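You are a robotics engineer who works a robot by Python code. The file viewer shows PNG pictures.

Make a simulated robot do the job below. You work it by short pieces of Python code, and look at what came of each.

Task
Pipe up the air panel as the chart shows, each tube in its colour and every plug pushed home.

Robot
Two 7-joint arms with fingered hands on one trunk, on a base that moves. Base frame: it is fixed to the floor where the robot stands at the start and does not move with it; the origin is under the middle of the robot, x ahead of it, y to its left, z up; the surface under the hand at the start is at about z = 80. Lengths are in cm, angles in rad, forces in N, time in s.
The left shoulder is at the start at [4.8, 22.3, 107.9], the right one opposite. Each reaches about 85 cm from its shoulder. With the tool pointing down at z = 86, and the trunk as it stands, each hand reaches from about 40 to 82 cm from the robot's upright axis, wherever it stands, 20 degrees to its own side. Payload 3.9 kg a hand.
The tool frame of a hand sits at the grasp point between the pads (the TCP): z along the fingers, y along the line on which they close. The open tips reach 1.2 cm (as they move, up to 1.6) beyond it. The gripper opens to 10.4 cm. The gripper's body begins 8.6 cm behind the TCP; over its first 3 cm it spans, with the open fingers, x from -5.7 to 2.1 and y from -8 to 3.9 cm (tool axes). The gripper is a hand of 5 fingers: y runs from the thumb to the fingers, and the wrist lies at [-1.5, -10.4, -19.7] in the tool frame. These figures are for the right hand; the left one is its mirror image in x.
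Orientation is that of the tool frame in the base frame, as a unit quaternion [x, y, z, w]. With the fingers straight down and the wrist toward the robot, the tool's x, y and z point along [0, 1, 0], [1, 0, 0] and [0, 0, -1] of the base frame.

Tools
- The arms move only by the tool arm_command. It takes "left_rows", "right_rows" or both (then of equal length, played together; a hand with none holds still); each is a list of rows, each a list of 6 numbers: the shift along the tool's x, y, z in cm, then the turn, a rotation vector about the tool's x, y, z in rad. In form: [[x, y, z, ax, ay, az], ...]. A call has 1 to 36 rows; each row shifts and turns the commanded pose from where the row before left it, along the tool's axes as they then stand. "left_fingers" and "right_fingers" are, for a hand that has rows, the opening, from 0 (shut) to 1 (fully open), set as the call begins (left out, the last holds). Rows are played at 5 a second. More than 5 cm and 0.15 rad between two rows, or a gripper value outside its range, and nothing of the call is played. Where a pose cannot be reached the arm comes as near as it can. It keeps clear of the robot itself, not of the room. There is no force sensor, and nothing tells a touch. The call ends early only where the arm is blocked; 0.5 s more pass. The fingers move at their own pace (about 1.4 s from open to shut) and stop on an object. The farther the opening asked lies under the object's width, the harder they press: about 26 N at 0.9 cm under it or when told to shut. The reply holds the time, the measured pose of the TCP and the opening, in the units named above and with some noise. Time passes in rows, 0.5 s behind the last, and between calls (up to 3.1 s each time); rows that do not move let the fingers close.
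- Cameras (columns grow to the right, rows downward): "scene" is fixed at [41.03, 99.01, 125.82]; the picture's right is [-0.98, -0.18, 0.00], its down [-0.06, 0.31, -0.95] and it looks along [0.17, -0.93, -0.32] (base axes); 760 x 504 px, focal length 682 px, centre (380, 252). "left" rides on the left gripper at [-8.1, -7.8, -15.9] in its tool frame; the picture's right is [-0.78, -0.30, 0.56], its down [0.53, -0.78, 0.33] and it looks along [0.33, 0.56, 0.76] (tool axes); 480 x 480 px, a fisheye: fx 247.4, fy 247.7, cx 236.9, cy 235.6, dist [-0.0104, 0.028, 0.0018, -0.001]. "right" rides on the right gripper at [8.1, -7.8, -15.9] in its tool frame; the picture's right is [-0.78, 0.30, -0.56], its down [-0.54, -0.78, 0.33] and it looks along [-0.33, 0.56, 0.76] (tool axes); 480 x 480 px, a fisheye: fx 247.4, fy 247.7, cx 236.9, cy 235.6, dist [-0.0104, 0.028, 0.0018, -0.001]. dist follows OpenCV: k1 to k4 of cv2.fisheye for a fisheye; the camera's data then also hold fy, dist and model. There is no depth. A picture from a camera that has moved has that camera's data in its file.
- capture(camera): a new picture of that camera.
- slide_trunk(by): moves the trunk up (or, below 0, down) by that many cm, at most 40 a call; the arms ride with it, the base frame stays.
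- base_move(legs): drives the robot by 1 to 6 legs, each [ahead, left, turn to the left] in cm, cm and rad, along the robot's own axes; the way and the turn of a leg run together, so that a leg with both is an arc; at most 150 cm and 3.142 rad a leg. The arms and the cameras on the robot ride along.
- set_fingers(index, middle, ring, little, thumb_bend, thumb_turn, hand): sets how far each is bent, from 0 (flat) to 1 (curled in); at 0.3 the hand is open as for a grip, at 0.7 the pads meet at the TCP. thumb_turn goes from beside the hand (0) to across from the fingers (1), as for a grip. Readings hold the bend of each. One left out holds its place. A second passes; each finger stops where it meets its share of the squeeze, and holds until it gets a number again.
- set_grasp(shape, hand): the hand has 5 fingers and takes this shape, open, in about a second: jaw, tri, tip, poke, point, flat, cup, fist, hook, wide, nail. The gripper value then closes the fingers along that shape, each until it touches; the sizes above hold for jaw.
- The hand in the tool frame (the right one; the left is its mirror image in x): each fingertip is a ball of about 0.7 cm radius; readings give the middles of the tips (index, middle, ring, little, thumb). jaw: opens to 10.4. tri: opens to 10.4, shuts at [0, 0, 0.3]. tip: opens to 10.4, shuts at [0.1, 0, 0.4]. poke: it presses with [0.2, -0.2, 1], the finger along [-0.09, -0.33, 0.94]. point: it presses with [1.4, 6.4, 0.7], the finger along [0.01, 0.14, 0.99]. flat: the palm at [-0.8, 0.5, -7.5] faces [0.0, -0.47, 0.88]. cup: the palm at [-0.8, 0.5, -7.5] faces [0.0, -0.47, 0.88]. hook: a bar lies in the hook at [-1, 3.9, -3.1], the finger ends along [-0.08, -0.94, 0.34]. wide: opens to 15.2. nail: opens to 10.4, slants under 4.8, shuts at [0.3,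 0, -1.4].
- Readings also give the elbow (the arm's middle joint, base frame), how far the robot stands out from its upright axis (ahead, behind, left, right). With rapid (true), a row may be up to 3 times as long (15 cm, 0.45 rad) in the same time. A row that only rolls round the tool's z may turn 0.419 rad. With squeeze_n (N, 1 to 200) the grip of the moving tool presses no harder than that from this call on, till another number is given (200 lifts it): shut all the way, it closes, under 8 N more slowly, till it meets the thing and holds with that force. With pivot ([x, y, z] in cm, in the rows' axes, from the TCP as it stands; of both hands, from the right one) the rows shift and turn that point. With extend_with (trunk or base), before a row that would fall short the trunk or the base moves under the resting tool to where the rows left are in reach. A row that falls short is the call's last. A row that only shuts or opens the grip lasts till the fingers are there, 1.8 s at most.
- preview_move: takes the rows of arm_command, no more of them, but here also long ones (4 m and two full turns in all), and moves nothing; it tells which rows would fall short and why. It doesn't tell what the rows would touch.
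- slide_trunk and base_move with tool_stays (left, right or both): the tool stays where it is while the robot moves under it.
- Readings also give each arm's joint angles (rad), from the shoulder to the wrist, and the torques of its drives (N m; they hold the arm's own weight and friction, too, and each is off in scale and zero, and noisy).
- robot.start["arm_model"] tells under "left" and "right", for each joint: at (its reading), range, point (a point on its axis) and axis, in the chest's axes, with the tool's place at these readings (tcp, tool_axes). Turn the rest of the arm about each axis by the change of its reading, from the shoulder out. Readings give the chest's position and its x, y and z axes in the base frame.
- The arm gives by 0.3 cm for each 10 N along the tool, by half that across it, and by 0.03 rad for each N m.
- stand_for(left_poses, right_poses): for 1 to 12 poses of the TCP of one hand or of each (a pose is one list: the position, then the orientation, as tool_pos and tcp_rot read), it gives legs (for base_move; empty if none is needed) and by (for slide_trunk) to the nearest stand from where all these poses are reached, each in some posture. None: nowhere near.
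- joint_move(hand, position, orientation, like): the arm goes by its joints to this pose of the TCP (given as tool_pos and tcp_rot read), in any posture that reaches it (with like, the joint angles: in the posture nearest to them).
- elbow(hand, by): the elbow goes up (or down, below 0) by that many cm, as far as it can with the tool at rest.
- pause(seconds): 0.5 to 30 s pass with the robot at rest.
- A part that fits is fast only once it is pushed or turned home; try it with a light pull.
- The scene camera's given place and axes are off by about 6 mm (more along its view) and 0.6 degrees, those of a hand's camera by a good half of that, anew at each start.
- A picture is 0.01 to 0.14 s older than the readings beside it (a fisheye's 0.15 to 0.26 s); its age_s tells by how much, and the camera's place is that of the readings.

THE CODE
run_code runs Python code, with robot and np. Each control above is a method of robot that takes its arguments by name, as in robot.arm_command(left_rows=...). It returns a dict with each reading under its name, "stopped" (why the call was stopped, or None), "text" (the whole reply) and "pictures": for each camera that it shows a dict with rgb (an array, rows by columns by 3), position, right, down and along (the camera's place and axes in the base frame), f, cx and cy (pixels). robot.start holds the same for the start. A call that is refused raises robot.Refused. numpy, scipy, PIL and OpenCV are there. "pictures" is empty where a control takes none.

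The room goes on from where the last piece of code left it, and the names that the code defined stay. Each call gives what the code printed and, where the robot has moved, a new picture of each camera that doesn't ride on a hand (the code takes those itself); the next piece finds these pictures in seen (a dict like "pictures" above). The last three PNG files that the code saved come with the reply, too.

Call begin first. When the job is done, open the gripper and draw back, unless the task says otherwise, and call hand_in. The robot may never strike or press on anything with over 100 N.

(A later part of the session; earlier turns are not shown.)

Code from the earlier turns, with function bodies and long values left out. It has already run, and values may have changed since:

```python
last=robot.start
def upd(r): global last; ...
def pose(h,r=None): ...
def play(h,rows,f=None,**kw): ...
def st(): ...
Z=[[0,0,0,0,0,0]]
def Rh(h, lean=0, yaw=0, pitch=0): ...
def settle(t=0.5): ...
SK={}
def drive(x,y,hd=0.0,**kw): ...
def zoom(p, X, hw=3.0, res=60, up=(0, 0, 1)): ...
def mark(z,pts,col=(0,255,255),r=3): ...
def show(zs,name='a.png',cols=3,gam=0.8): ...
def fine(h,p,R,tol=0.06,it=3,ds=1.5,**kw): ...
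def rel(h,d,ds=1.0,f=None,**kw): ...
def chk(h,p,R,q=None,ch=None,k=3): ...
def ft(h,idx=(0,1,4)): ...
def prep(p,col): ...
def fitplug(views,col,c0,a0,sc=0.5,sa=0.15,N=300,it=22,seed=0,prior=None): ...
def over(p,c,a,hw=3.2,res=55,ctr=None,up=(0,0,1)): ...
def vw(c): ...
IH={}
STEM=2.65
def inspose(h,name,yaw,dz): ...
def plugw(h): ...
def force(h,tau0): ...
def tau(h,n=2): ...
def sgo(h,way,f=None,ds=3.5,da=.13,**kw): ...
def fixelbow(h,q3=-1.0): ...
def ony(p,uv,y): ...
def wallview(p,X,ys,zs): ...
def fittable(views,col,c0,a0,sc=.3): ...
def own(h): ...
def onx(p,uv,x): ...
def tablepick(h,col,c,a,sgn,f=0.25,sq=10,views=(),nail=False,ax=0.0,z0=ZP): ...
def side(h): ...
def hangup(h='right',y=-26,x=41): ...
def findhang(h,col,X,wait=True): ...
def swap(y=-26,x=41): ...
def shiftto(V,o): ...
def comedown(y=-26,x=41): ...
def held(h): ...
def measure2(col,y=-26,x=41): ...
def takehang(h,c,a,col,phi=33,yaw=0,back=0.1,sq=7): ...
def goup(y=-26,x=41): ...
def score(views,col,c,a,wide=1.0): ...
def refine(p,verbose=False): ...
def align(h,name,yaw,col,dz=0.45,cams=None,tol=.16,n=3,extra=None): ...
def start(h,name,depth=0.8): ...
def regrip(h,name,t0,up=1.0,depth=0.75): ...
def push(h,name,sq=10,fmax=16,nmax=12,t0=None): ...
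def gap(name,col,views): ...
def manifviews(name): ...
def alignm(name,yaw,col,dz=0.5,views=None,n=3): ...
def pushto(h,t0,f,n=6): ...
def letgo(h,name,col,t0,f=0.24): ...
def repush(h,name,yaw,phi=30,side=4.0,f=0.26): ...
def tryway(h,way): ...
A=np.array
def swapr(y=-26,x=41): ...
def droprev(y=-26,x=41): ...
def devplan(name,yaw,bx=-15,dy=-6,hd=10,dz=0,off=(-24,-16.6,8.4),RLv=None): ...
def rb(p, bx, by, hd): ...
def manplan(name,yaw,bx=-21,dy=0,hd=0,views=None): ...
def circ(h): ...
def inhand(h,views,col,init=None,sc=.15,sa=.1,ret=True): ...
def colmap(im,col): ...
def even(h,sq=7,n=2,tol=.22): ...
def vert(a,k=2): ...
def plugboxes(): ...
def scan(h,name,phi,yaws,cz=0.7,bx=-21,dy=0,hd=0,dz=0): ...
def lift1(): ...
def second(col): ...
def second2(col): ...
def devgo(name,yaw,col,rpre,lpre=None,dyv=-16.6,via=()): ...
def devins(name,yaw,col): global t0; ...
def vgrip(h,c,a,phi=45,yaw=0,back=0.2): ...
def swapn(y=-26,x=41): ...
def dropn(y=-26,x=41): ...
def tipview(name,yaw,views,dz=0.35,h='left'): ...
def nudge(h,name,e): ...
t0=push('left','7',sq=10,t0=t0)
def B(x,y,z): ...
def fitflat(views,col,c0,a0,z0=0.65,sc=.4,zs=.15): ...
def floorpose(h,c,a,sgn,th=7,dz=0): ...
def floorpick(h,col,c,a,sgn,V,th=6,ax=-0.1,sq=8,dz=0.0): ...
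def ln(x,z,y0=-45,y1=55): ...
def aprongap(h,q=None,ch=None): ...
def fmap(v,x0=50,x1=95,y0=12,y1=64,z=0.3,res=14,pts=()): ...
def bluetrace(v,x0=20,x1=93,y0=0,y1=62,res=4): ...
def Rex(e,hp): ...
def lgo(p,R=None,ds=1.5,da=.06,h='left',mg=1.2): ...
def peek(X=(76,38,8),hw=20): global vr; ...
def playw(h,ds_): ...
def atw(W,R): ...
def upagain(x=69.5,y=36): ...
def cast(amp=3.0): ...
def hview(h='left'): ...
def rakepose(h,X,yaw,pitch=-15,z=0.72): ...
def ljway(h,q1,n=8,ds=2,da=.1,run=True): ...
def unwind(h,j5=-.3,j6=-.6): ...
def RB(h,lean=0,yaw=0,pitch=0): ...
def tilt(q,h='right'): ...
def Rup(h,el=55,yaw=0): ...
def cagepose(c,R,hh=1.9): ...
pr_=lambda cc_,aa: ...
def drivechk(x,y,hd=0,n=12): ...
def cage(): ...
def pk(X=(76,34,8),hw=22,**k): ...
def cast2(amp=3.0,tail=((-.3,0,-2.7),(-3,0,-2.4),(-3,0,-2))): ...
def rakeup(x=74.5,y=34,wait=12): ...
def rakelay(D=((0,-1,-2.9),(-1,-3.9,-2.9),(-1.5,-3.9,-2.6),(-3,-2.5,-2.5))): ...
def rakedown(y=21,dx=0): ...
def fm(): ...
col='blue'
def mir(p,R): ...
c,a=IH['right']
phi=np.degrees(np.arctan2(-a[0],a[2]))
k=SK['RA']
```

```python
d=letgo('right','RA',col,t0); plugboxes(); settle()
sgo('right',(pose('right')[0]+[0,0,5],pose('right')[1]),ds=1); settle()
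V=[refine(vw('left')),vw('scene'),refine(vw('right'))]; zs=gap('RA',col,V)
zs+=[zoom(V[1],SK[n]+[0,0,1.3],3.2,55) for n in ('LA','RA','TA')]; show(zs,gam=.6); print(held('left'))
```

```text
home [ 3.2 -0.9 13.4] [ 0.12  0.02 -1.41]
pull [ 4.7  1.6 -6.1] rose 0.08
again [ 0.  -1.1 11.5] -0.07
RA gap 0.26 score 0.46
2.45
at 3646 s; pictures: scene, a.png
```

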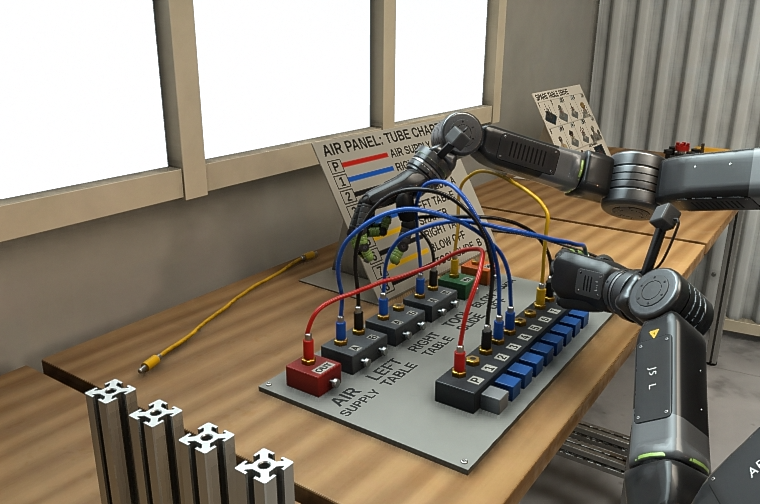

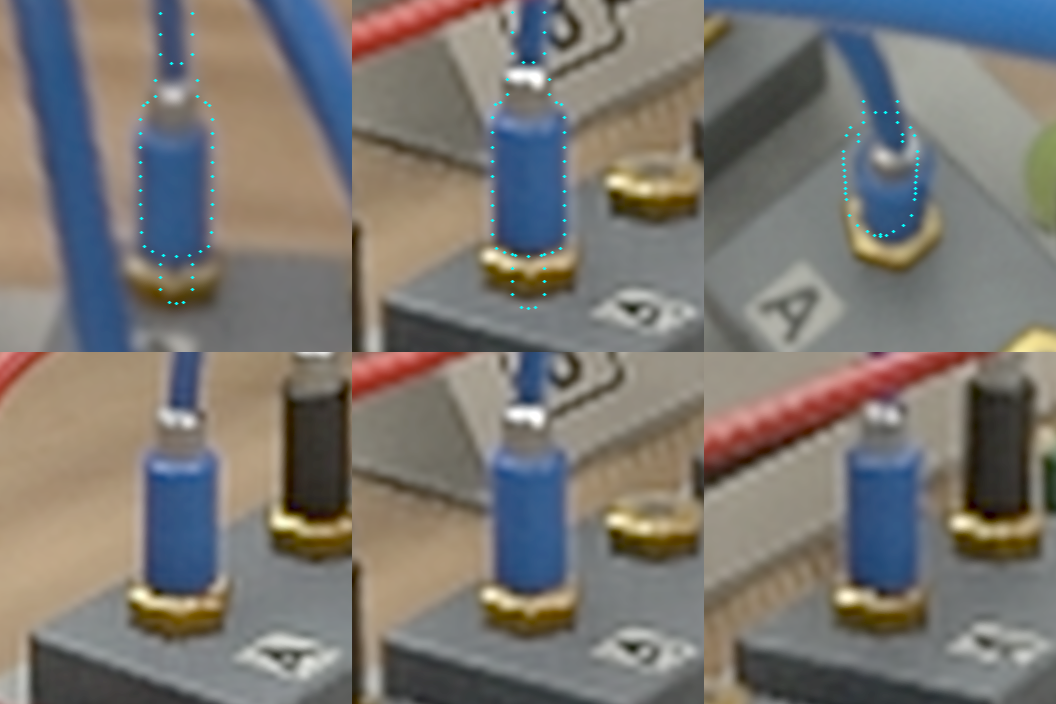

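```python
p,R=pose('right'); sgo('right',(p+[0,-1,12],R),ds=1.2); print(held('left'),ft('left'))
sgo('right',(A([40,2,122.]),Rh('right',45,25,5)),ds=1.5); settle(); print(held('left'),ft('left')); st()
for phi in (15,23,30): scan('left','1',phi,(-45,-35,-25,-15,0,15,45,60,75),cz=1.1)
```

```text
2.45 [-0.9   0.91  0.42  0.86  0.5   0.29  0.05 -1.54  0.31]
2.45 [-0.9   0.91  0.42  0.86  0.5   0.29  0.05 -1.54  0.31]
left [26.14 12.44 93.19] x [-0.03  0.21 -0.98] y [0.96 0.29 0.04] z [ 0.29 -0.93 -0.21] w 0.58 q [ 0.61  0.2  -1.13  2.18 -0.2  -0.93  2.1 ] elb [ 1.24 53.23 81.17]
right [ 39.86   2.02 122.1 ] x [-0.3   0.64  0.7 ] y [0.93 0.37 0.06] z [-0.22  0.67 -0.71] w 2.57 q [ 1.69  0.98 -0.61  1.36  1.85 -1.6   0.58] elb [ 17.07 -21.02 110.68]
base [-14.21  22.9 ] 9.5 trunk [-21.3, 17.8] t 3653.7
left 1 15 -45 [ 1.32  0.45 -1.13  1.54  1.32 -1.14  0.26] 0.0 [(0.5, 'pP', 'tIP'), (1.2, 'p2', 'iDIP'), (2.3, 'manif', 'iDIP')]
left 1 15 -35 [ 1.32  0.48 -1.17  1.63  1.18 -1.12  0.53] 0.0 [(1.0, 'pP', 'tIP'), (1.6, 'p2', 'iDIP'), (2.3, 'manif', 'iDIP')]
left 1 15 -25 [ 1.34  0.49 -1.21  1.7   1.03 -1.15  0.8 ] 0.0 [(1.4, 'pP', 'rDIP'), (2.1, 'p2', 'iDIP'), (2.4, 'manif', 'iDIP')]
left 1 15 -15 [ 1.35  0.48 -1.24  1.76  0.9  -1.22  1.05] 0.0 [(1.1, 'pP', 'rDIP'), (2.4, 'manif', 'iDIP'), (2.5, 'p2', 'iDIP')]
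left 1 15 0 [ 1.36  0.44 -1.28  1.81  0.75 -1.37  1.38] 0.0 [(1.0, 'pP', 'rDIP'), (2.4, 'manif', 'iDIP'), (3.0, 'p2', 'iDIP')]
left 1 15 15 [ 1.39  0.37 -1.33  1.81  0.67 -1.55  1.67] 0.0 [(1.0, 'pP', 'rDIP'), (2.4, 'manif', 'iDIP'), (3.1, 'p2', 'tIP')]
left 1 15 45 [ 1.49  0.2  -1.45  1.68  0.7  -1.87  2.19] 0.0 [(0.6, 'pP', 'mPIP'), (1.7, 'p2', 'tIP'), (2.3, 'manif', 'iDIP')]
left 1 15 60 [ 1.6   0.11 -1.58  1.56  0.89 -1.92  2.48] 0.0 [(0.5, 'pP', 'iDIP'), (0.9, 'p2', 'tIP'), (2.3, 'manif', 'iDIP')]
left 1 15 75 [ 1.68  0.01 -1.67  1.4   1.08 -1.96  2.71] 0.0 [(0.1, 'p2', 'tIP'), (0.1, 'pP', 'iDIP'), (2.3, 'manif', 'iDIP')]
left 1 23 -45 [ 1.26  0.44 -1.05  1.47  1.43 -1.15  0.19] 0.0 [(0.2, 'pP', 'tIP'), (1.4, 'p2', 'iDIP'), (2.3, 'manif', 'iDIP')]
left 1 23 -35 [ 1.26  0.49 -1.09  1.58  1.29 -1.09  0.46] 0.0 [(0.7, 'pP', 'tIP'), (1.8, 'p2', 'iDIP'), (2.3, 'manif', 'iDIP')]
left 1 23 -25 [ 1.27  0.51 -1.13  1.68  1.13 -1.08  0.75] 0.0 [(1.1, 'pP', 'rDIP'), (2.2, 'p2', 'iDIP'), (2.3, 'manif', 'iDIP')]
left 1 23 -15 [ 1.26  0.52 -1.16  1.76  0.96 -1.13  1.02] 0.0 [(0.7, 'pP', 'rDIP'), (2.3, 'manif', 'iDIP'), (2.6, 'p2', 'iDIP')]
left 1 23 0 [ 1.26  0.49 -1.18  1.84  0.74 -1.28  1.37] 0.0 [(0.5, 'pP', 'rDIP'), (2.3, 'manif', 'iDIP'), (3.2, 'p2', 'iDIP')]
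left 1 23 15 [ 1.25  0.42 -1.19  1.87  0.57 -1.49  1.66] 0.0 [(0.5, 'pP', 'rDIP'), (2.3, 'manif', 'iDIP'), (3.3, 'p2', 'tIP')]
left 1 23 45 [ 1.23  0.2  -1.2   1.79  0.37 -1.92  2.06] 0.0 [(0.3, 'pP', 'mPIP'), (1.9, 'p2', 'tIP'), (2.3, 'manif', 'iDIP')]
left 1 23 60 [ 1.49  0.15 -1.49  1.67  0.68 -1.96  2.52] 0.0 [(0.3, 'pP', 'mPIP'), (1.2, 'p2', 'tIP'), (2.3, 'manif', 'iDIP')]
left 1 23 75 [ 1.65  0.05 -1.67  1.52  0.96 -1.96  2.83] 0.0 [(0.0, 'pP', 'iDIP'), (0.4, 'p2', 'tIP'), (2.3, 'manif', 'iDIP')]
left 1 30 -45 [ 1.22  0.42 -0.98  1.4   1.52 -1.17  0.13] 0.0 [(-0.1, 'pP', 'tIP'), (1.6, 'p2', 'iDIP'), (2.3, 'manif', 'iDIP')]
left 1 30 -35 [ 1.2   0.48 -1.01  1.53  1.39 -1.08  0.39] 0.0 [(0.5, 'pP', 'tIP'), (2.0, 'p2', 'iDIP'), (2.3, 'manif', 'iDIP')]
left 1 30 -25 [ 1.2   0.53 -1.06  1.65  1.22 -1.03  0.69] 0.0 [(0.8, 'pP', 'mDIP'), (2.3, 'manif', 'iDIP'), (2.4, 'p2', 'iDIP')]
left 1 30 -15 [ 1.19  0.55 -1.09  1.75  1.02 -1.04  0.98] 0.0 [(0.3, 'pP', 'rDIP'), (2.3, 'manif', 'iDIP'), (2.8, 'p2', 'iDIP')]
left 1 30 0 [ 1.15  0.52 -1.08  1.86  0.73 -1.19  1.36] 0.0 [(-0.0, 'pP', 'rDIP'), (2.3, 'manif', 'iDIP'), (3.3, 'p2', 'iDIP')]
left 1 30 15 [ 1.11  0.44 -1.07  1.92  0.5  -1.42  1.63] 0.0 [(0.1, 'pP', 'rDIP'), (2.3, 'manif', 'iDIP'), (3.5, 'p2', 'tIP')]
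left 1 30 45 [ 0.94  0.12 -0.93  1.87  0.01 -1.9   1.83] 0.0 [(-0.0, 'pP', 'mPIP'), (2.2, 'p2', 'tIP'), (2.3, 'manif', 'iDIP')]
left 1 30 60 [ 1.41  0.19 -1.45  1.76  0.52 -1.96  2.56] 0.0 [(-0.0, 'pP', 'mPIP'), (1.4, 'p2', 'tIP'), (2.3, 'manif', 'iDIP')]
left 1 30 75 [ 1.63  0.07 -1.69  1.6   0.87 -1.96  2.94] 0.0 [(0.0, 'pP', 'iDIP'), (0.6, 'p2', 'tIP'), (2.3, 'manif', 'iDIP')]
at 3654 s; pictures: scene
```

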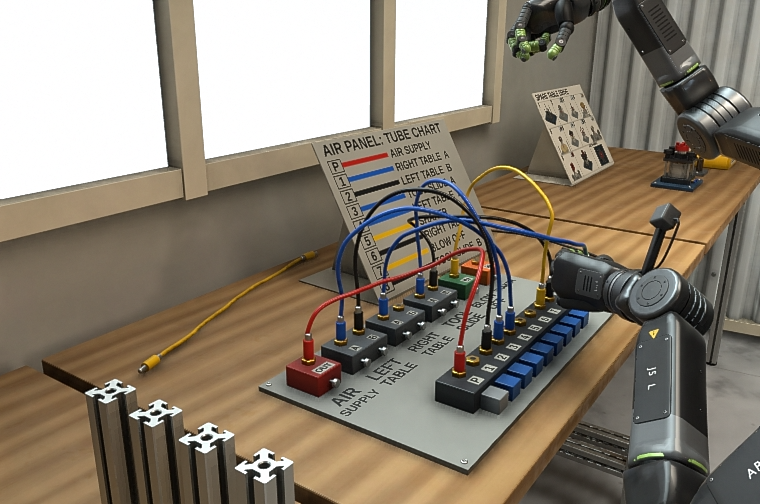

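```python
V=[vw('right'),vw('left'),vw('scene')]
X=A([40,24,100.]); show([zoom(V[0],X,20,15),zoom(V[1],X,20,15),zoom(V[2],X,20,15)],gam=.7,cols=2)
```

```text
at 3654 s; pictures: a.png
```

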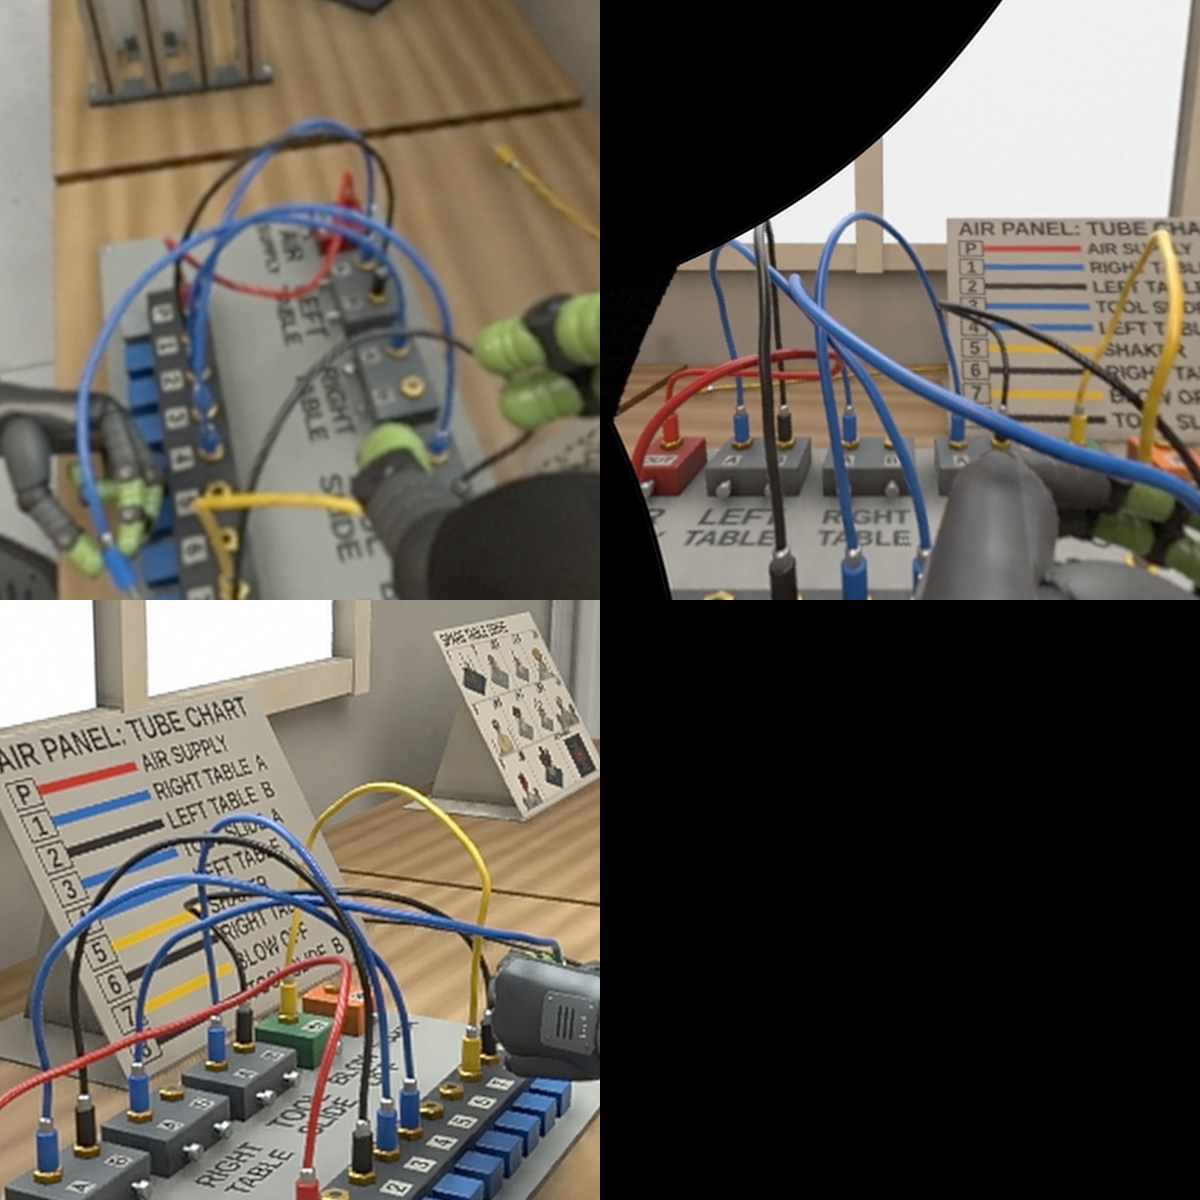

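```python
k=SK['1']
sgo('left',(A([24,17,99.]),Rh('left',60,0,8)),ds=1.2,da=.06); print(held('left'))
r=drive(-21,k[1],0,tool_stays='left'); print(r.get('stopped'),held('left'))
sgo('left',(A([24,26,101.]),Rh('left',35,-15,0)),ds=1.2,da=.06); print(held('left'),ft('left'))
V=[]
for w in ((A([20,12,101.]),Rh('right',75,38,5)),(A([13,21,99.]),Rh('right',78,15,5))):
    sgo('right',w); settle(); V.append(vw('right'))
V=[dict(vw('left'),wt=.25)]+V
zs=inhand('left',V,col,IH['left']); show(zs,gam=.6); st()
```

```text
2.45
None 2.45
2.45 [-0.9   0.91  0.42  0.86  0.5   0.29  0.05 -1.54  0.31]
left G [-0.24 -0.24  0.34] 1.33 c [ 0.29 -0.23  0.94] a [0.54 0.01 0.84] tip [ 1.73 -0.2   3.16] phi 33 tilt 1 [0.05 0.57 0.63] rep 0.0
left [ 24.06  26.11 100.81] x [ 0.21  0.79 -0.57] y [ 0.97 -0.26 -0.  ] z [-0.15 -0.55 -0.82] w 0.58 q [ 1.36  0.37 -0.96  1.98  1.03 -1.38  1.35] elb [ 12.84  66.27 100.46]
right [12.85 21.14 98.97] x [-0.05  0.2   0.98] y [0.98 0.18 0.01] z [-0.17  0.96 -0.21] w 2.57 q [-0.04  1.4  -0.08  2.39  2.4  -0.3   0.29] elb [-15.82 -20.75 103.33]
base [-21.26  34.  ] 0.4 trunk [-21.2, 17.9] t 3667.3
at 3667 s; pictures: scene, a.png
```

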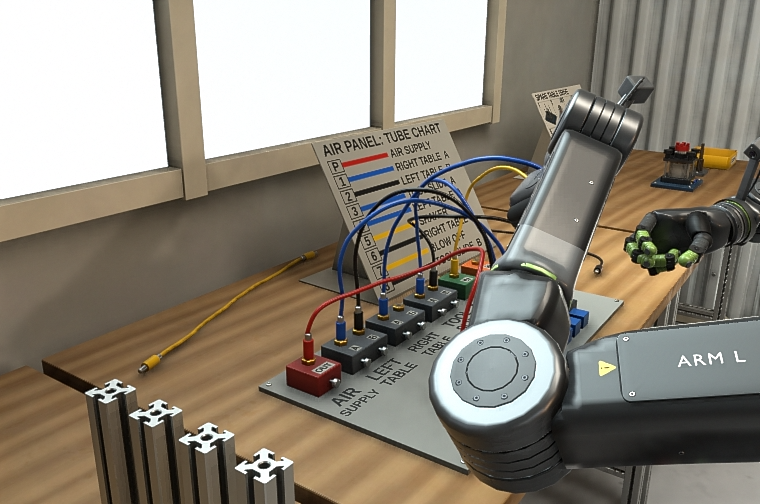

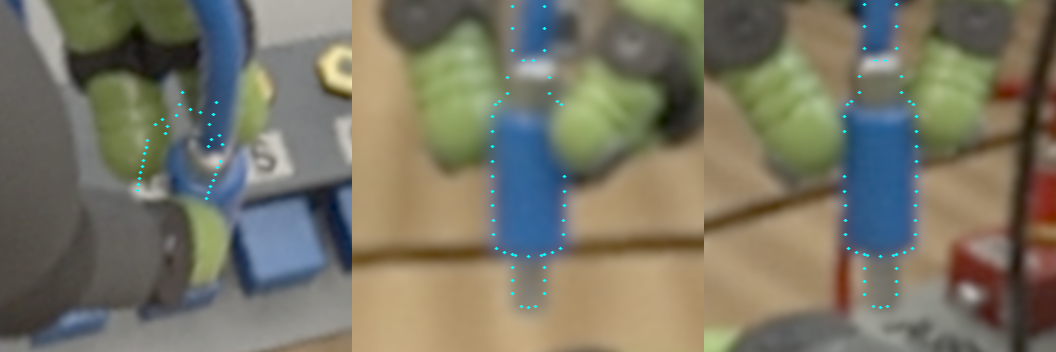

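```python
VA=(k+[-15,-12,6],Rh('right',75,38,5)); VC=(k+[-22,-4,5],Rh('right',78,22,5))
for yw in (-35,-30,-25,-20):
    print(yw,[ (dz,chk('left',*inspose('left','1',yw,dz),k=1)[0]) for dz in (5,3,1,0,-.7,-1.4)])
manplan('1',-28,views=(VA,VC))
p,R=inspose('left','1',-28,5); tryway('left',[(p+[-8,-1,4],R),(p+[0,-.7,0],R)])
```

```text
-35 [(5, (5.7, 'p2', 'iDIP')), (3, (3.8, 'pP', 'tIP')), (1, (1.9, 'pP', 'tIP')), (0, (1.0, 'pP', 'tIP')), (-0.7, (0.5, 'pP', 'tIP')), (-1.4, (0.3, 'pP', 'tIP'))]
-30 [(5, (5.8, 'p2', 'iDIP')), (3, (3.9, 'pP', 'tIP')), (1, (2.0, 'pP', 'tIP')), (0, (1.2, 'pP', 'tIP')), (-0.7, (0.8, 'pP', 'tIP')), (-1.4, (0.5, 'pP', 'tIP'))]
-25 [(5, (5.9, 'p2', 'iDIP')), (3, (3.9, 'pP', 'tIP')), (1, (2.2, 'pP', 'tIP')), (0, (1.4, 'pP', 'tIP')), (-0.7, (1.0, 'pP', 'tIP')), (-1.4, (0.8, 'pP', 'tIP'))]
-20 [(5, (5.9, 'pP', 'tIP')), (3, (4.0, 'pP', 'tIP')), (1, (2.3, 'pP', 'tIP')), (0, (1.6, 'pP', 'rDIP')), (-0.7, (1.0, 'pP', 'rDIP')), (-1.4, (0.6, 'pP', 'mDIP'))]
L [32.55 33.95 88.58] [ 1.2   0.53 -1.01  1.61  1.34 -1.05  0.59] 0.0 [(1.6, 'pP', 'tIP'), (2.6, 'p2', 'iDIP'), (4.0, 'manif', 'iDIP')]
  R [17.21 21.83 90.59] [ 0.37  0.66 -0.19  1.86  1.97 -1.25  0.28] 0.0 [(4.5, 'sol', 'lMCP'), (4.8, 'manif', 'lMCP')] (15.8, 'tIP', 'iDIP') az -118 D 35 vis 1.9
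  R [10.21 29.83 89.59] [ 0.13  0.89 -0.47  2.32  1.64 -0.49  0.58] 0.0 [(6.9, 'table', 'lPIP'), (9.9, 'plate', 'lMCP')] (16.5, 'tIP', 'iPIP') az -142 D 36 vis 1.9
[24.55 32.95 97.18] [ 1.26  0.56 -0.91  1.93  1.3  -1.26  0.89] x [ 0.39  0.74 -0.54] err 0.00 margin 0.59
[32.55 33.25 93.18] [ 1.25  0.47 -0.93  1.59  1.33 -1.17  0.62] x [ 0.39  0.74 -0.54] err 0.00 margin 0.84
(2.9, 'posts', 'elbow', [24.3, 29.5, 99.0]) every row is in reach
left fingertips at the last pose, as now bent (base frame): [[43.3, 15.1, 93.3], [44.3, 16.3, 92.4], [47.6, 20.0, 97.0], [48.5, 20.9, 96.9], [42.5, 17.5, 92.9]]
at 3667 s; pictures: scene
```

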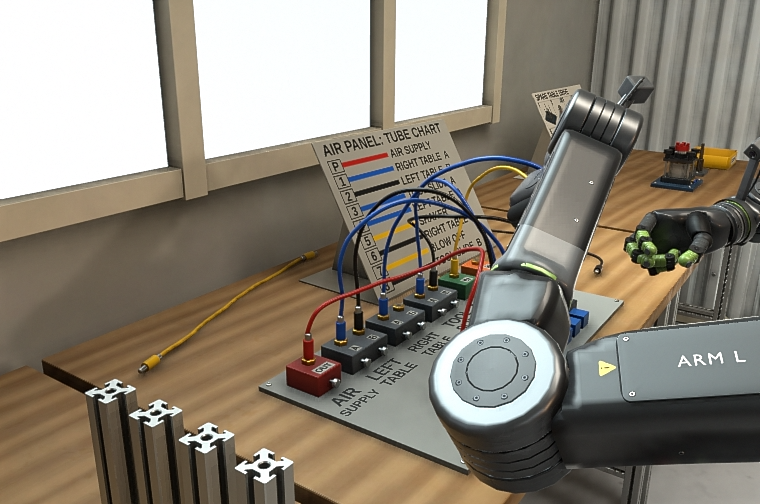

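```python
upd(robot.elbow(hand='left',by=3)); sgo('right',VA); print(A(last['right_joint angles']))
p,R=inspose('left','1',-25,4.5)
sgo('left',[(p+[-8,-1,3],R),(p+[0,-.5,0],R)],ds=1,da=.05); print(held('left'),chk('left',*pose('left'),A(last['left_joint angles']),k=4))
sgo('left',inspose('left','1',-25,2),ds=.6); settle(); print(held('left'),ft('left'))
vr=vw('right'); vl=vw('left'); show([zoom(vr,k+[0,0,5],8,30),zoom(vl,k+[0,0,3],8,30,up=(1,0,0)),dict(rgb=vr['rgb'])],gam=.7)
```

```text
[ 0.49  0.91 -0.47  1.87  2.22 -1.01  0.13]
2.23 [(5.1, 'p2', 'iDIP'), (5.4, 'pP', 'tIP'), (6.4, 'posts', 'elbow'), (7.3, 'p3', 'iDIP')]
2.1 [-1.08  0.86  0.53  0.94 -0.13  0.24  0.22 -1.24  0.28]
at 3675 s; pictures: scene, a.png
```

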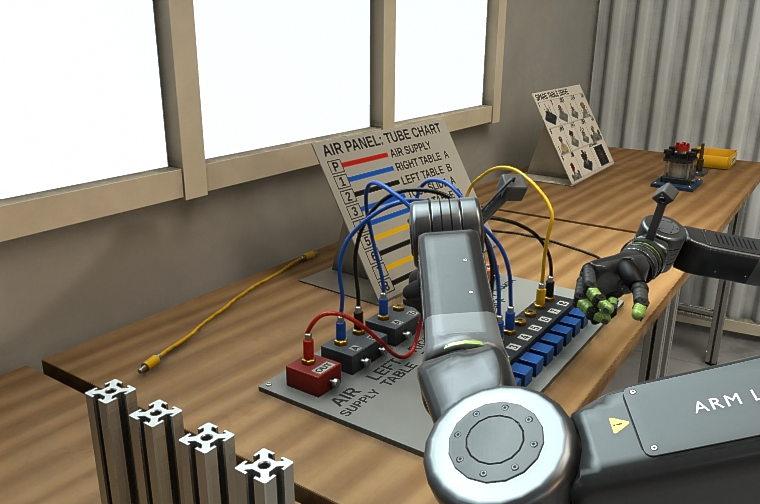

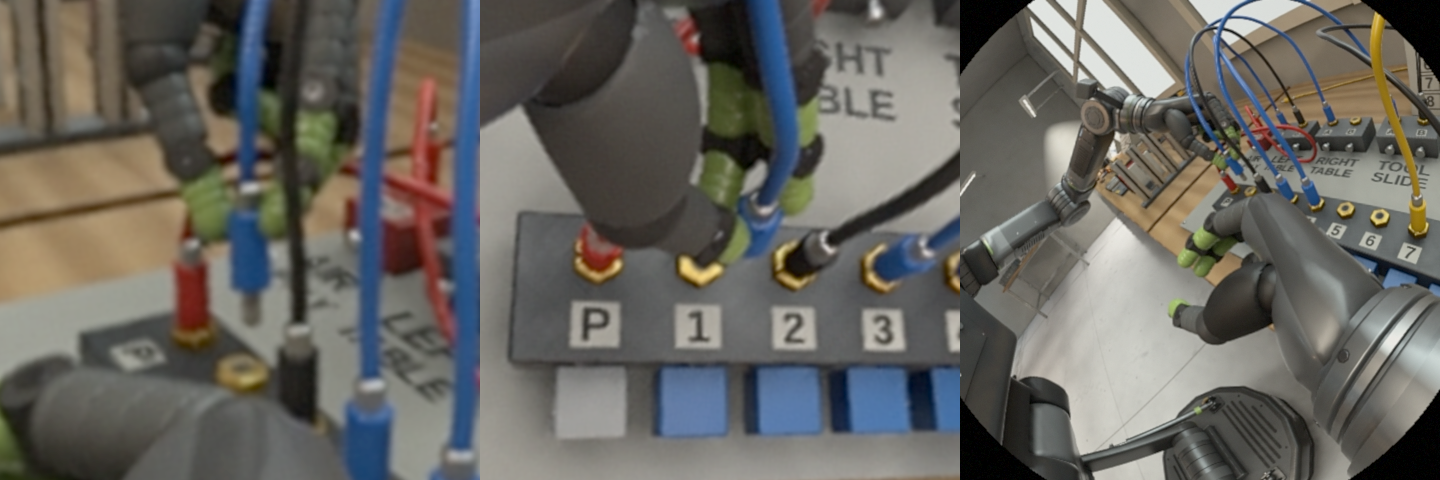

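```python
V=[refine(vl),refine(vr)]; V[0]['wt']=.4
sgo('right',VC); settle(); V.append(refine(vw('right'))); print(ft('left'))
for v in V: prep(v,col)
p,R=pose('left'); c0,a0=IH['left']
rs=[fitplug(V,col,p+R@(c0+[-.5,0,0]),R@a0,.3,.12,seed=s_,it=18) for s_ in (0,1,2)]
for c,a,sc in rs: print(c+STEM*a-k,a,sc,R.T@(c-p),R.T@a)
c,a,sc=max(rs,key=lambda r:r[2].mean()); show([mark(over(v,c,a,hw=3.4,res=60,ctr=k+[0,0,3],up=(1,0,0) if i==0 else (0,0,1)),[k],(255,0,0),2) for i,v in enumerate(V)],gam=.6)
```

```text
[-1.08  0.86  0.53  0.94 -0.13  0.24  0.22 -1.24  0.28]
[-0.21 -1.11  2.2 ] [-0.06 -0.18 -0.98] [0.36 0.66 0.6 ] [-0.19 -0.14  1.35] [0.38 0.02 0.93]
[-0.21 -1.11  2.2 ] [-0.06 -0.18 -0.98] [0.36 0.66 0.6 ] [-0.19 -0.14  1.35] [0.38 0.02 0.93]
[-0.21 -1.11  2.2 ] [-0.06 -0.18 -0.98] [0.36 0.66 0.6 ] [-0.19 -0.14  1.35] [0.38 0.02 0.93]
at 3677 s; pictures: scene, a.png
```

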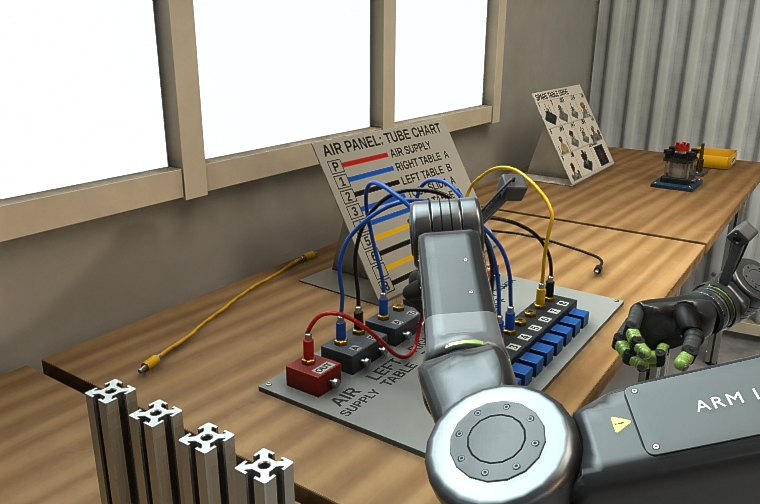

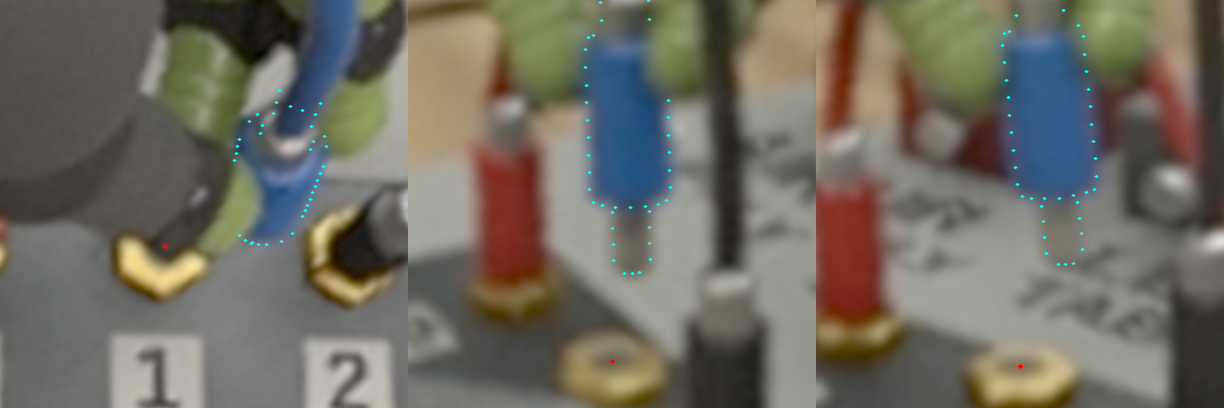

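```python
IH['left']=(R.T@(c-p),R.T@a)
def fitl(V,h='left',sc0=.2):
    for v in V: prep(v,col)
    p,R=pose(h); c0,a0=IH[h]
    rs=[fitplug(V,col,p+R@c0,R@a0,sc0,.1,seed=s_,it=18) for s_ in (0,1)]
    c,a,sc=max(rs,key=lambda r:r[2].mean()); IH[h]=(R.T@(c-p),R.T@a); print('tip',c+STEM*a-k,'axis',a,sc,'in hand',*IH[h],ft(h))
    show([mark(over(v,c,a,hw=3.,res=65,ctr=k+[0,0,2.2],up=(1,0,0) if v.get('hand')==h else (0,0,1)),[k],(255,0,0),2) for v in V],gam=.6)
def twoviews(views,h='left'):
    o='right' if h=='left' else 'left'
    V=[refine(vw(h)),refine(vw(o))]; V[0]['wt']=.4
    sgo(o,max(views,key=lambda v:np.linalg.norm(pose(o)[0]-v[0]))); settle(); return V+[refine(vw(o))]
sgo('left',inspose('left','1',-25,1.6),ds=.4,da=.03); w=inspose('left','1',-25,0.5); sgo('left',w,ds=.3); fine('left',*w,it=2,tol=.08,ds=.3)
fitl(twoviews((VA,VC)))
```

```text
tip [0.19 0.12 0.59] axis [ 0.03  0.04 -1.  ] [0.36 0.66 0.59] in hand [ 0.   -0.12  1.31] [0.42 0.04 0.91] [-1.08  0.86  0.53  0.94 -0.13  0.24  0.22 -1.24  0.28]
at 3686 s; pictures: scene, a.png
```

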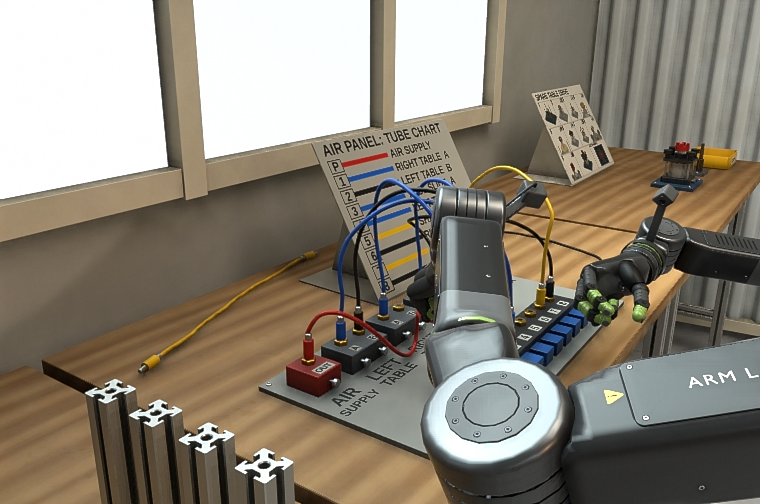

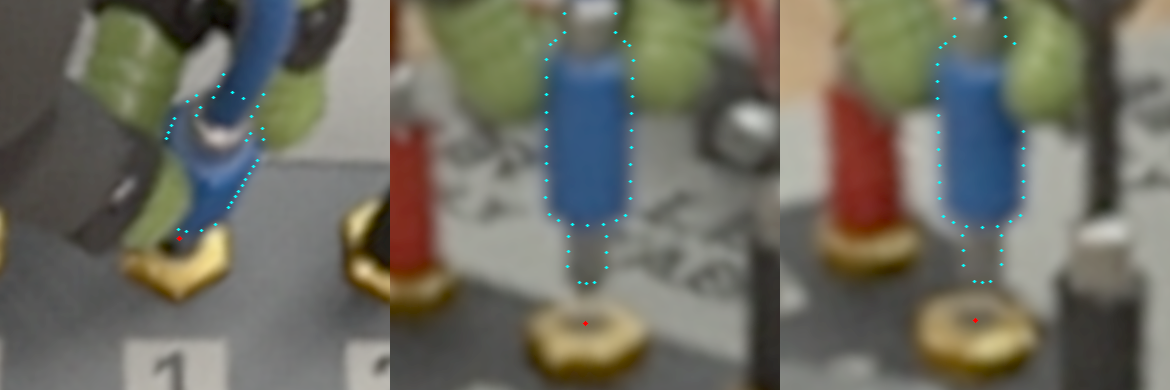

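```python
rel('left',[-.17,-.1,0]); t0=start('left','1',0.7)
V=[refine(vw('left')),refine(vw('right'))]
show([zoom(V[0],k+[0,0,1.5],3,65,up=(1,0,0)),zoom(V[1],k+[0,0,1.5],3,65)],gam=.6)
```

```text
0 tip [ 0.01  0.05 -0.05] F [ 0.7 -0.   0.4] [-1.08  0.86  0.53  0.94 -0.13  0.24  0.22 -1.24  0.28]
1 tip [ 0.11  0.1  -0.21] F [0.8 0.1 1.3] [-1.08  0.86  0.53  0.94 -0.13  0.24  0.22 -1.24  0.28]
2 tip [-0.03  0.2  -0.4 ] F [ 1.4 -0.   3.7] [-1.12  0.83  0.53  0.94 -0.13  0.24  0.22 -1.24  0.28]
3 tip [ 0.14  0.05 -0.74] F [1.4 1.  6.2] [-1.12  0.83  0.53  0.94 -0.13  0.24  0.22 -1.24  0.28]
at 3693 s; pictures: scene, a.png
```

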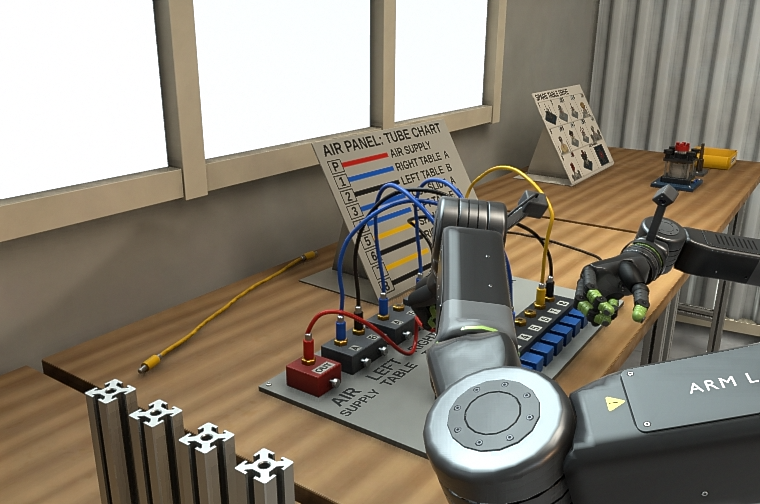

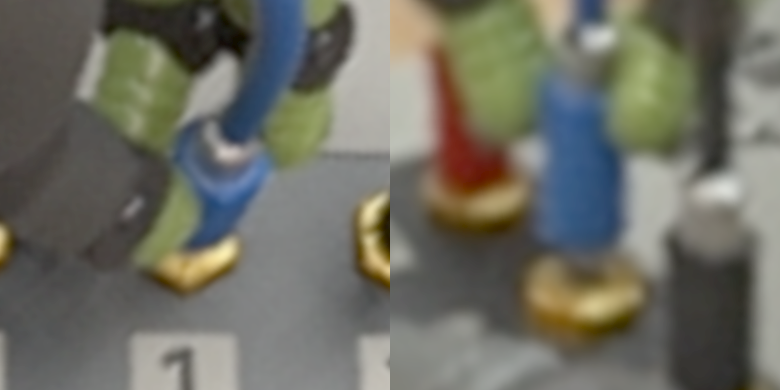

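```python
def regrip2(h,name,t0,depth=0.8,hi=0.5):
    F=force(h,t0); rel(h,[0,0,max(0,F[2]-1)*0.06]); play(h,Z,0.21); settle()
    p,R=pose(h); s=1 if h=='right' else -1; a=R.T@np.array([0,0,-1.])
    c=np.array([0.0,-.1,.38])+hi*a; IH[h]=(c,a)
    P=SK[name]+[0,0,-depth]-R@(c+STEM*a); print('shift',P-p)
    fine(h,P,R,it=2,tol=.1,ds=.3)
    play(h,Z,0.0,squeeze_n=10); settle(); print('regrip',ft(h),force(h,t0).round(1))
regrip2('left','1',t0)
V=[refine(vw('left')),refine(vw('right'))]
show([zoom(V[0],k+[0,0,1.5],3,65,up=(1,0,0)),zoom(V[1],k+[0,0,1.5],3,65)],gam=.6)
```

```text
shift [-0.18 -0.38 -0.61]
regrip [-0.91  0.66  0.5   0.87  0.71  0.42  0.07 -1.43  0.24] [ 4.9 -1.1  8.2]
at 3701 s; pictures: scene, a.png
```

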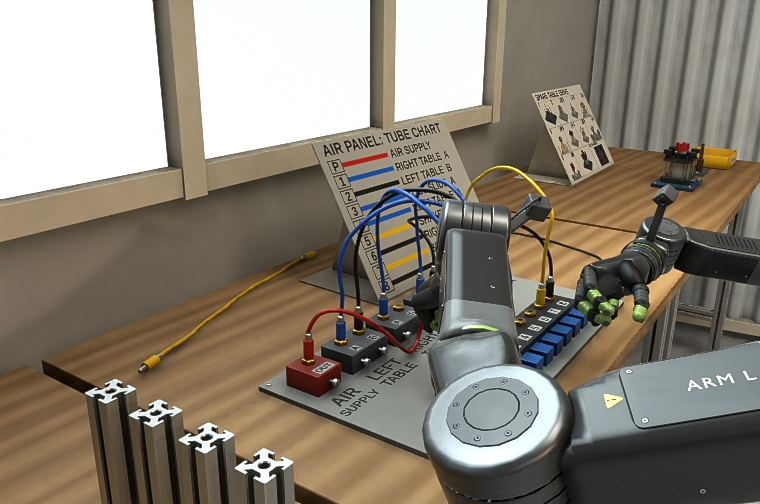

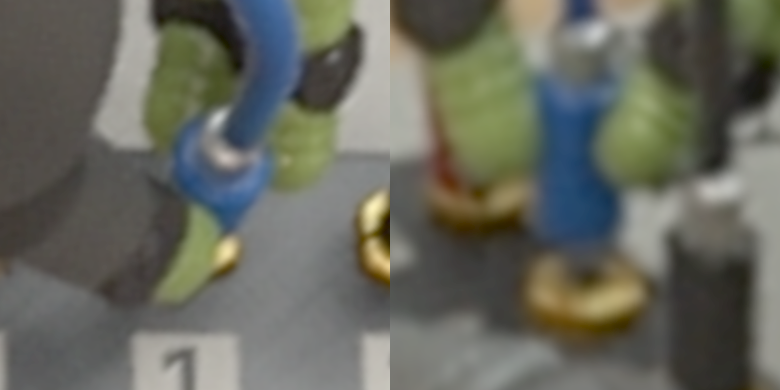

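```python
t0=push('left','1',t0=t0,sq=11)
V=[refine(vw('left')),refine(vw('right'))]
show([zoom(V[0],k+[0,0,1.5],3,65,up=(1,0,0)),zoom(V[1],k+[0,0,1.5],3,65)],gam=.6)
```

```text
cmd -0.35 tip [ 0.04 -0.16 -0.85] F [ 4.9 -0.2 10.9] [ 0.66  0.71 -1.43]
 cmd -0.70 tip [ 0.17 -0.13 -1.16] F [ 3.9  1.  12.8] [ 0.66  0.71 -1.43]
 cmd -0.90 tip [ 0.09 -0.03 -1.26] F [ 2.8  1.6 15.5] [ 0.66  0.73 -1.43]
 cmd -1.10 tip [ 0.15 -0.09 -1.3 ] F [ 1.3  1.5 16.7] [ 0.66  0.6  -1.43]
 cmd -1.10 tip [ 0.17 -0.06 -1.32] F [ 2.1  0.9 16.7] [ 0.66  0.6  -1.4 ]
at 3707 s; pictures: scene, a.png
```

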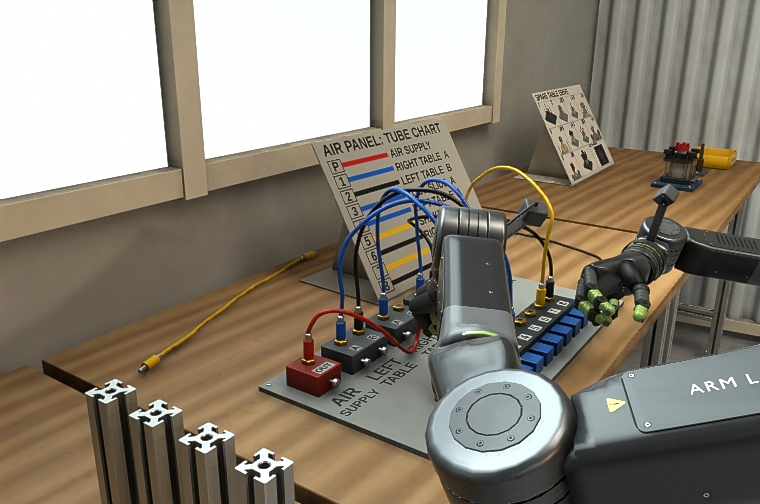

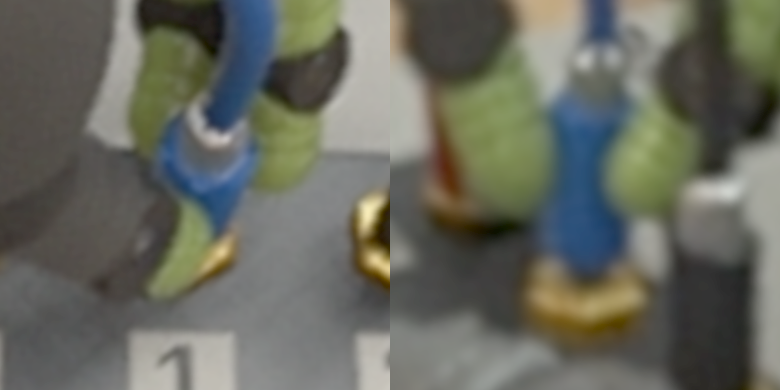

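```python
sgo('right',VC); settle(); v2=refine(vw('right'))
zs=[zoom(v2,SK[n]+[0,0,1.5],2.8,65) for n in ('1','2','3')]+[zoom(V[1],SK[n]+[0,0,1.5],2.8,65) for n in ('1','3','4')]
for z,n in zip(zs,('1','2','3','1','3','4')): mark(z,[SK[n],SK[n]+[0,0,2.6],SK[n]+[0,0,3.6]],(255,0,0),2)
show(zs,gam=.6); print(force('left',t0).round(1))
```

```text
[ 1.4  1.2 16. ]
at 3709 s; pictures: scene, a.png
```

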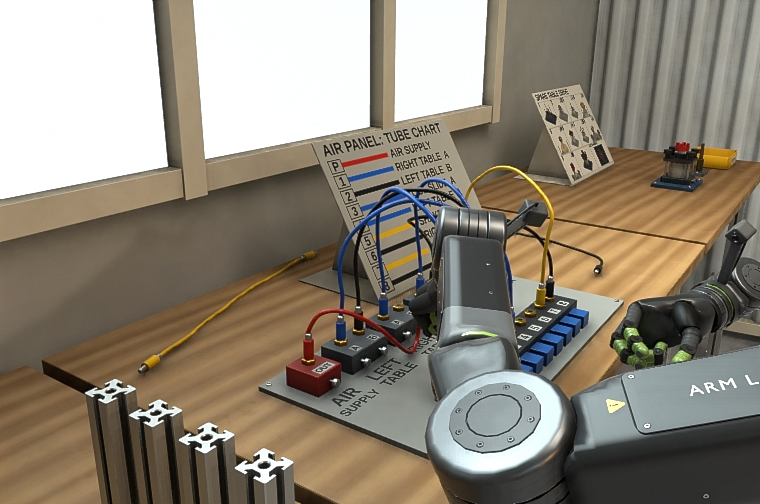

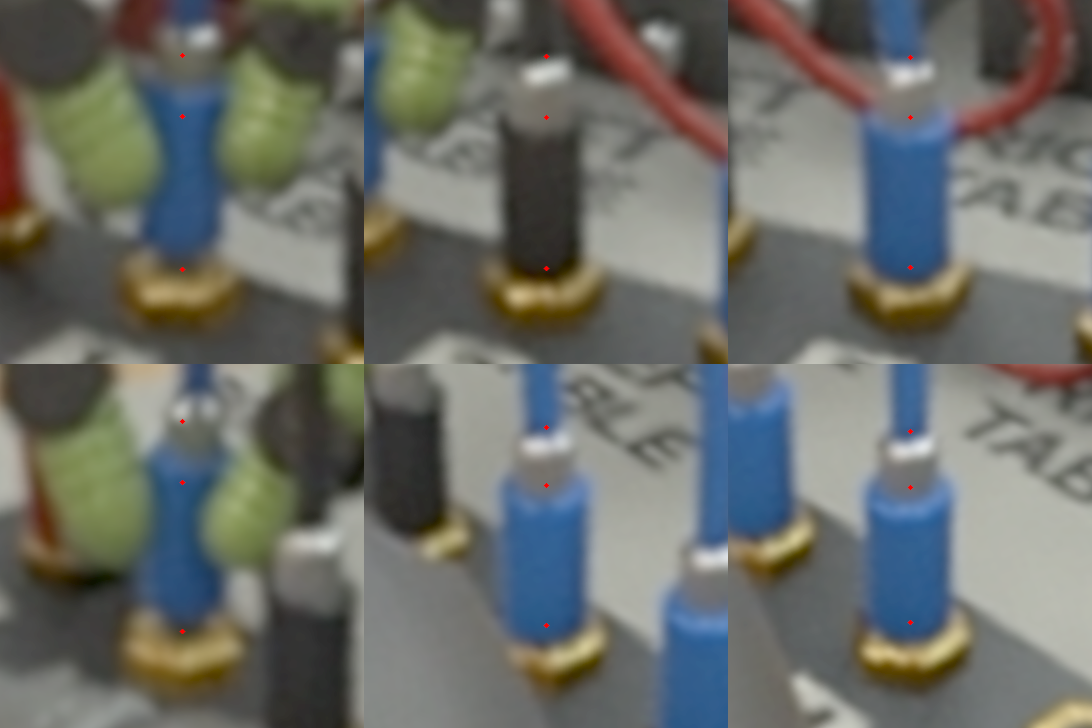

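```python
sgo('right',(k+[-24,8,6],Rh('right',78,5,5))); settle(); v3=refine(vw('right'))
zs=[zoom(v2,k+[0,2,3],6,45),zoom(v3,k+[0,2,3],6,45)]
for z in zs: mark(z,[k,k+[0,0,2.6],k+[0,0,3.6],SK['P']+[0,0,3.6]],(255,0,0),2)
show(zs,gam=.55); print(chk('left',*pose('left'),A(last['left_joint angles']),k=4),v3['position']-k,A(last['right_joint angles']))
```

```text
[(1.0, 'pP', 'tIP'), (2.1, 'manif', 'iDIP'), (2.4, 'p2', 'iDIP'), (4.3, 'sol', 'tIP')] [-31.74  -6.07  17.01] [-0.02  0.3  -0.69  2.48  0.28 -0.76  1.34]
at 3712 s; pictures: scene, a.png
```

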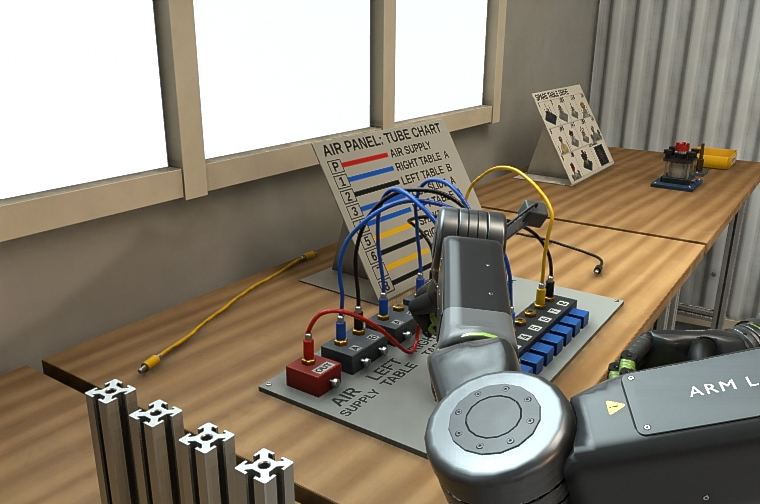

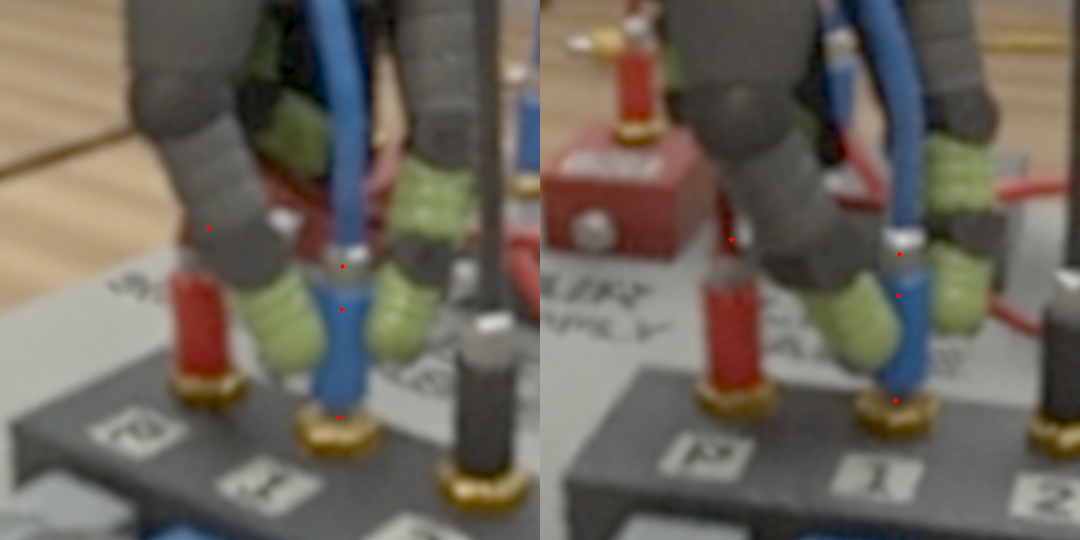

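```python
sgo('right',VC); rel('left',[-.15,.04,0]); zs=[]
for i in range(4):
    rel('left',[0,0,-.25],.15); settle(); print(plugw('left')[0]-k,force('left',t0).round(1),ft('left'))
    v=refine(vw('right')); zs.append(mark(zoom(v,k+[0,0,1.5],2.8,65),[k,k+[0,0,2.6],k+[0,0,3.6]],(255,0,0),2))
    if force('left',t0)[2]>22: break
show(zs,gam=.6,cols=4)
```

```text
[ 0.29  0.06 -1.46] [ 4.6  2.3 19.2] [-0.93  0.66  0.46  0.92  0.6   0.41 -0.03 -1.4   0.31]
[ 0.34  0.15 -1.53] [ 2.8  2.2 22.4] [-0.93  0.66  0.46  0.92  0.6   0.41 -0.03 -1.4   0.31]
at 3717 s; pictures: scene, a.png
```

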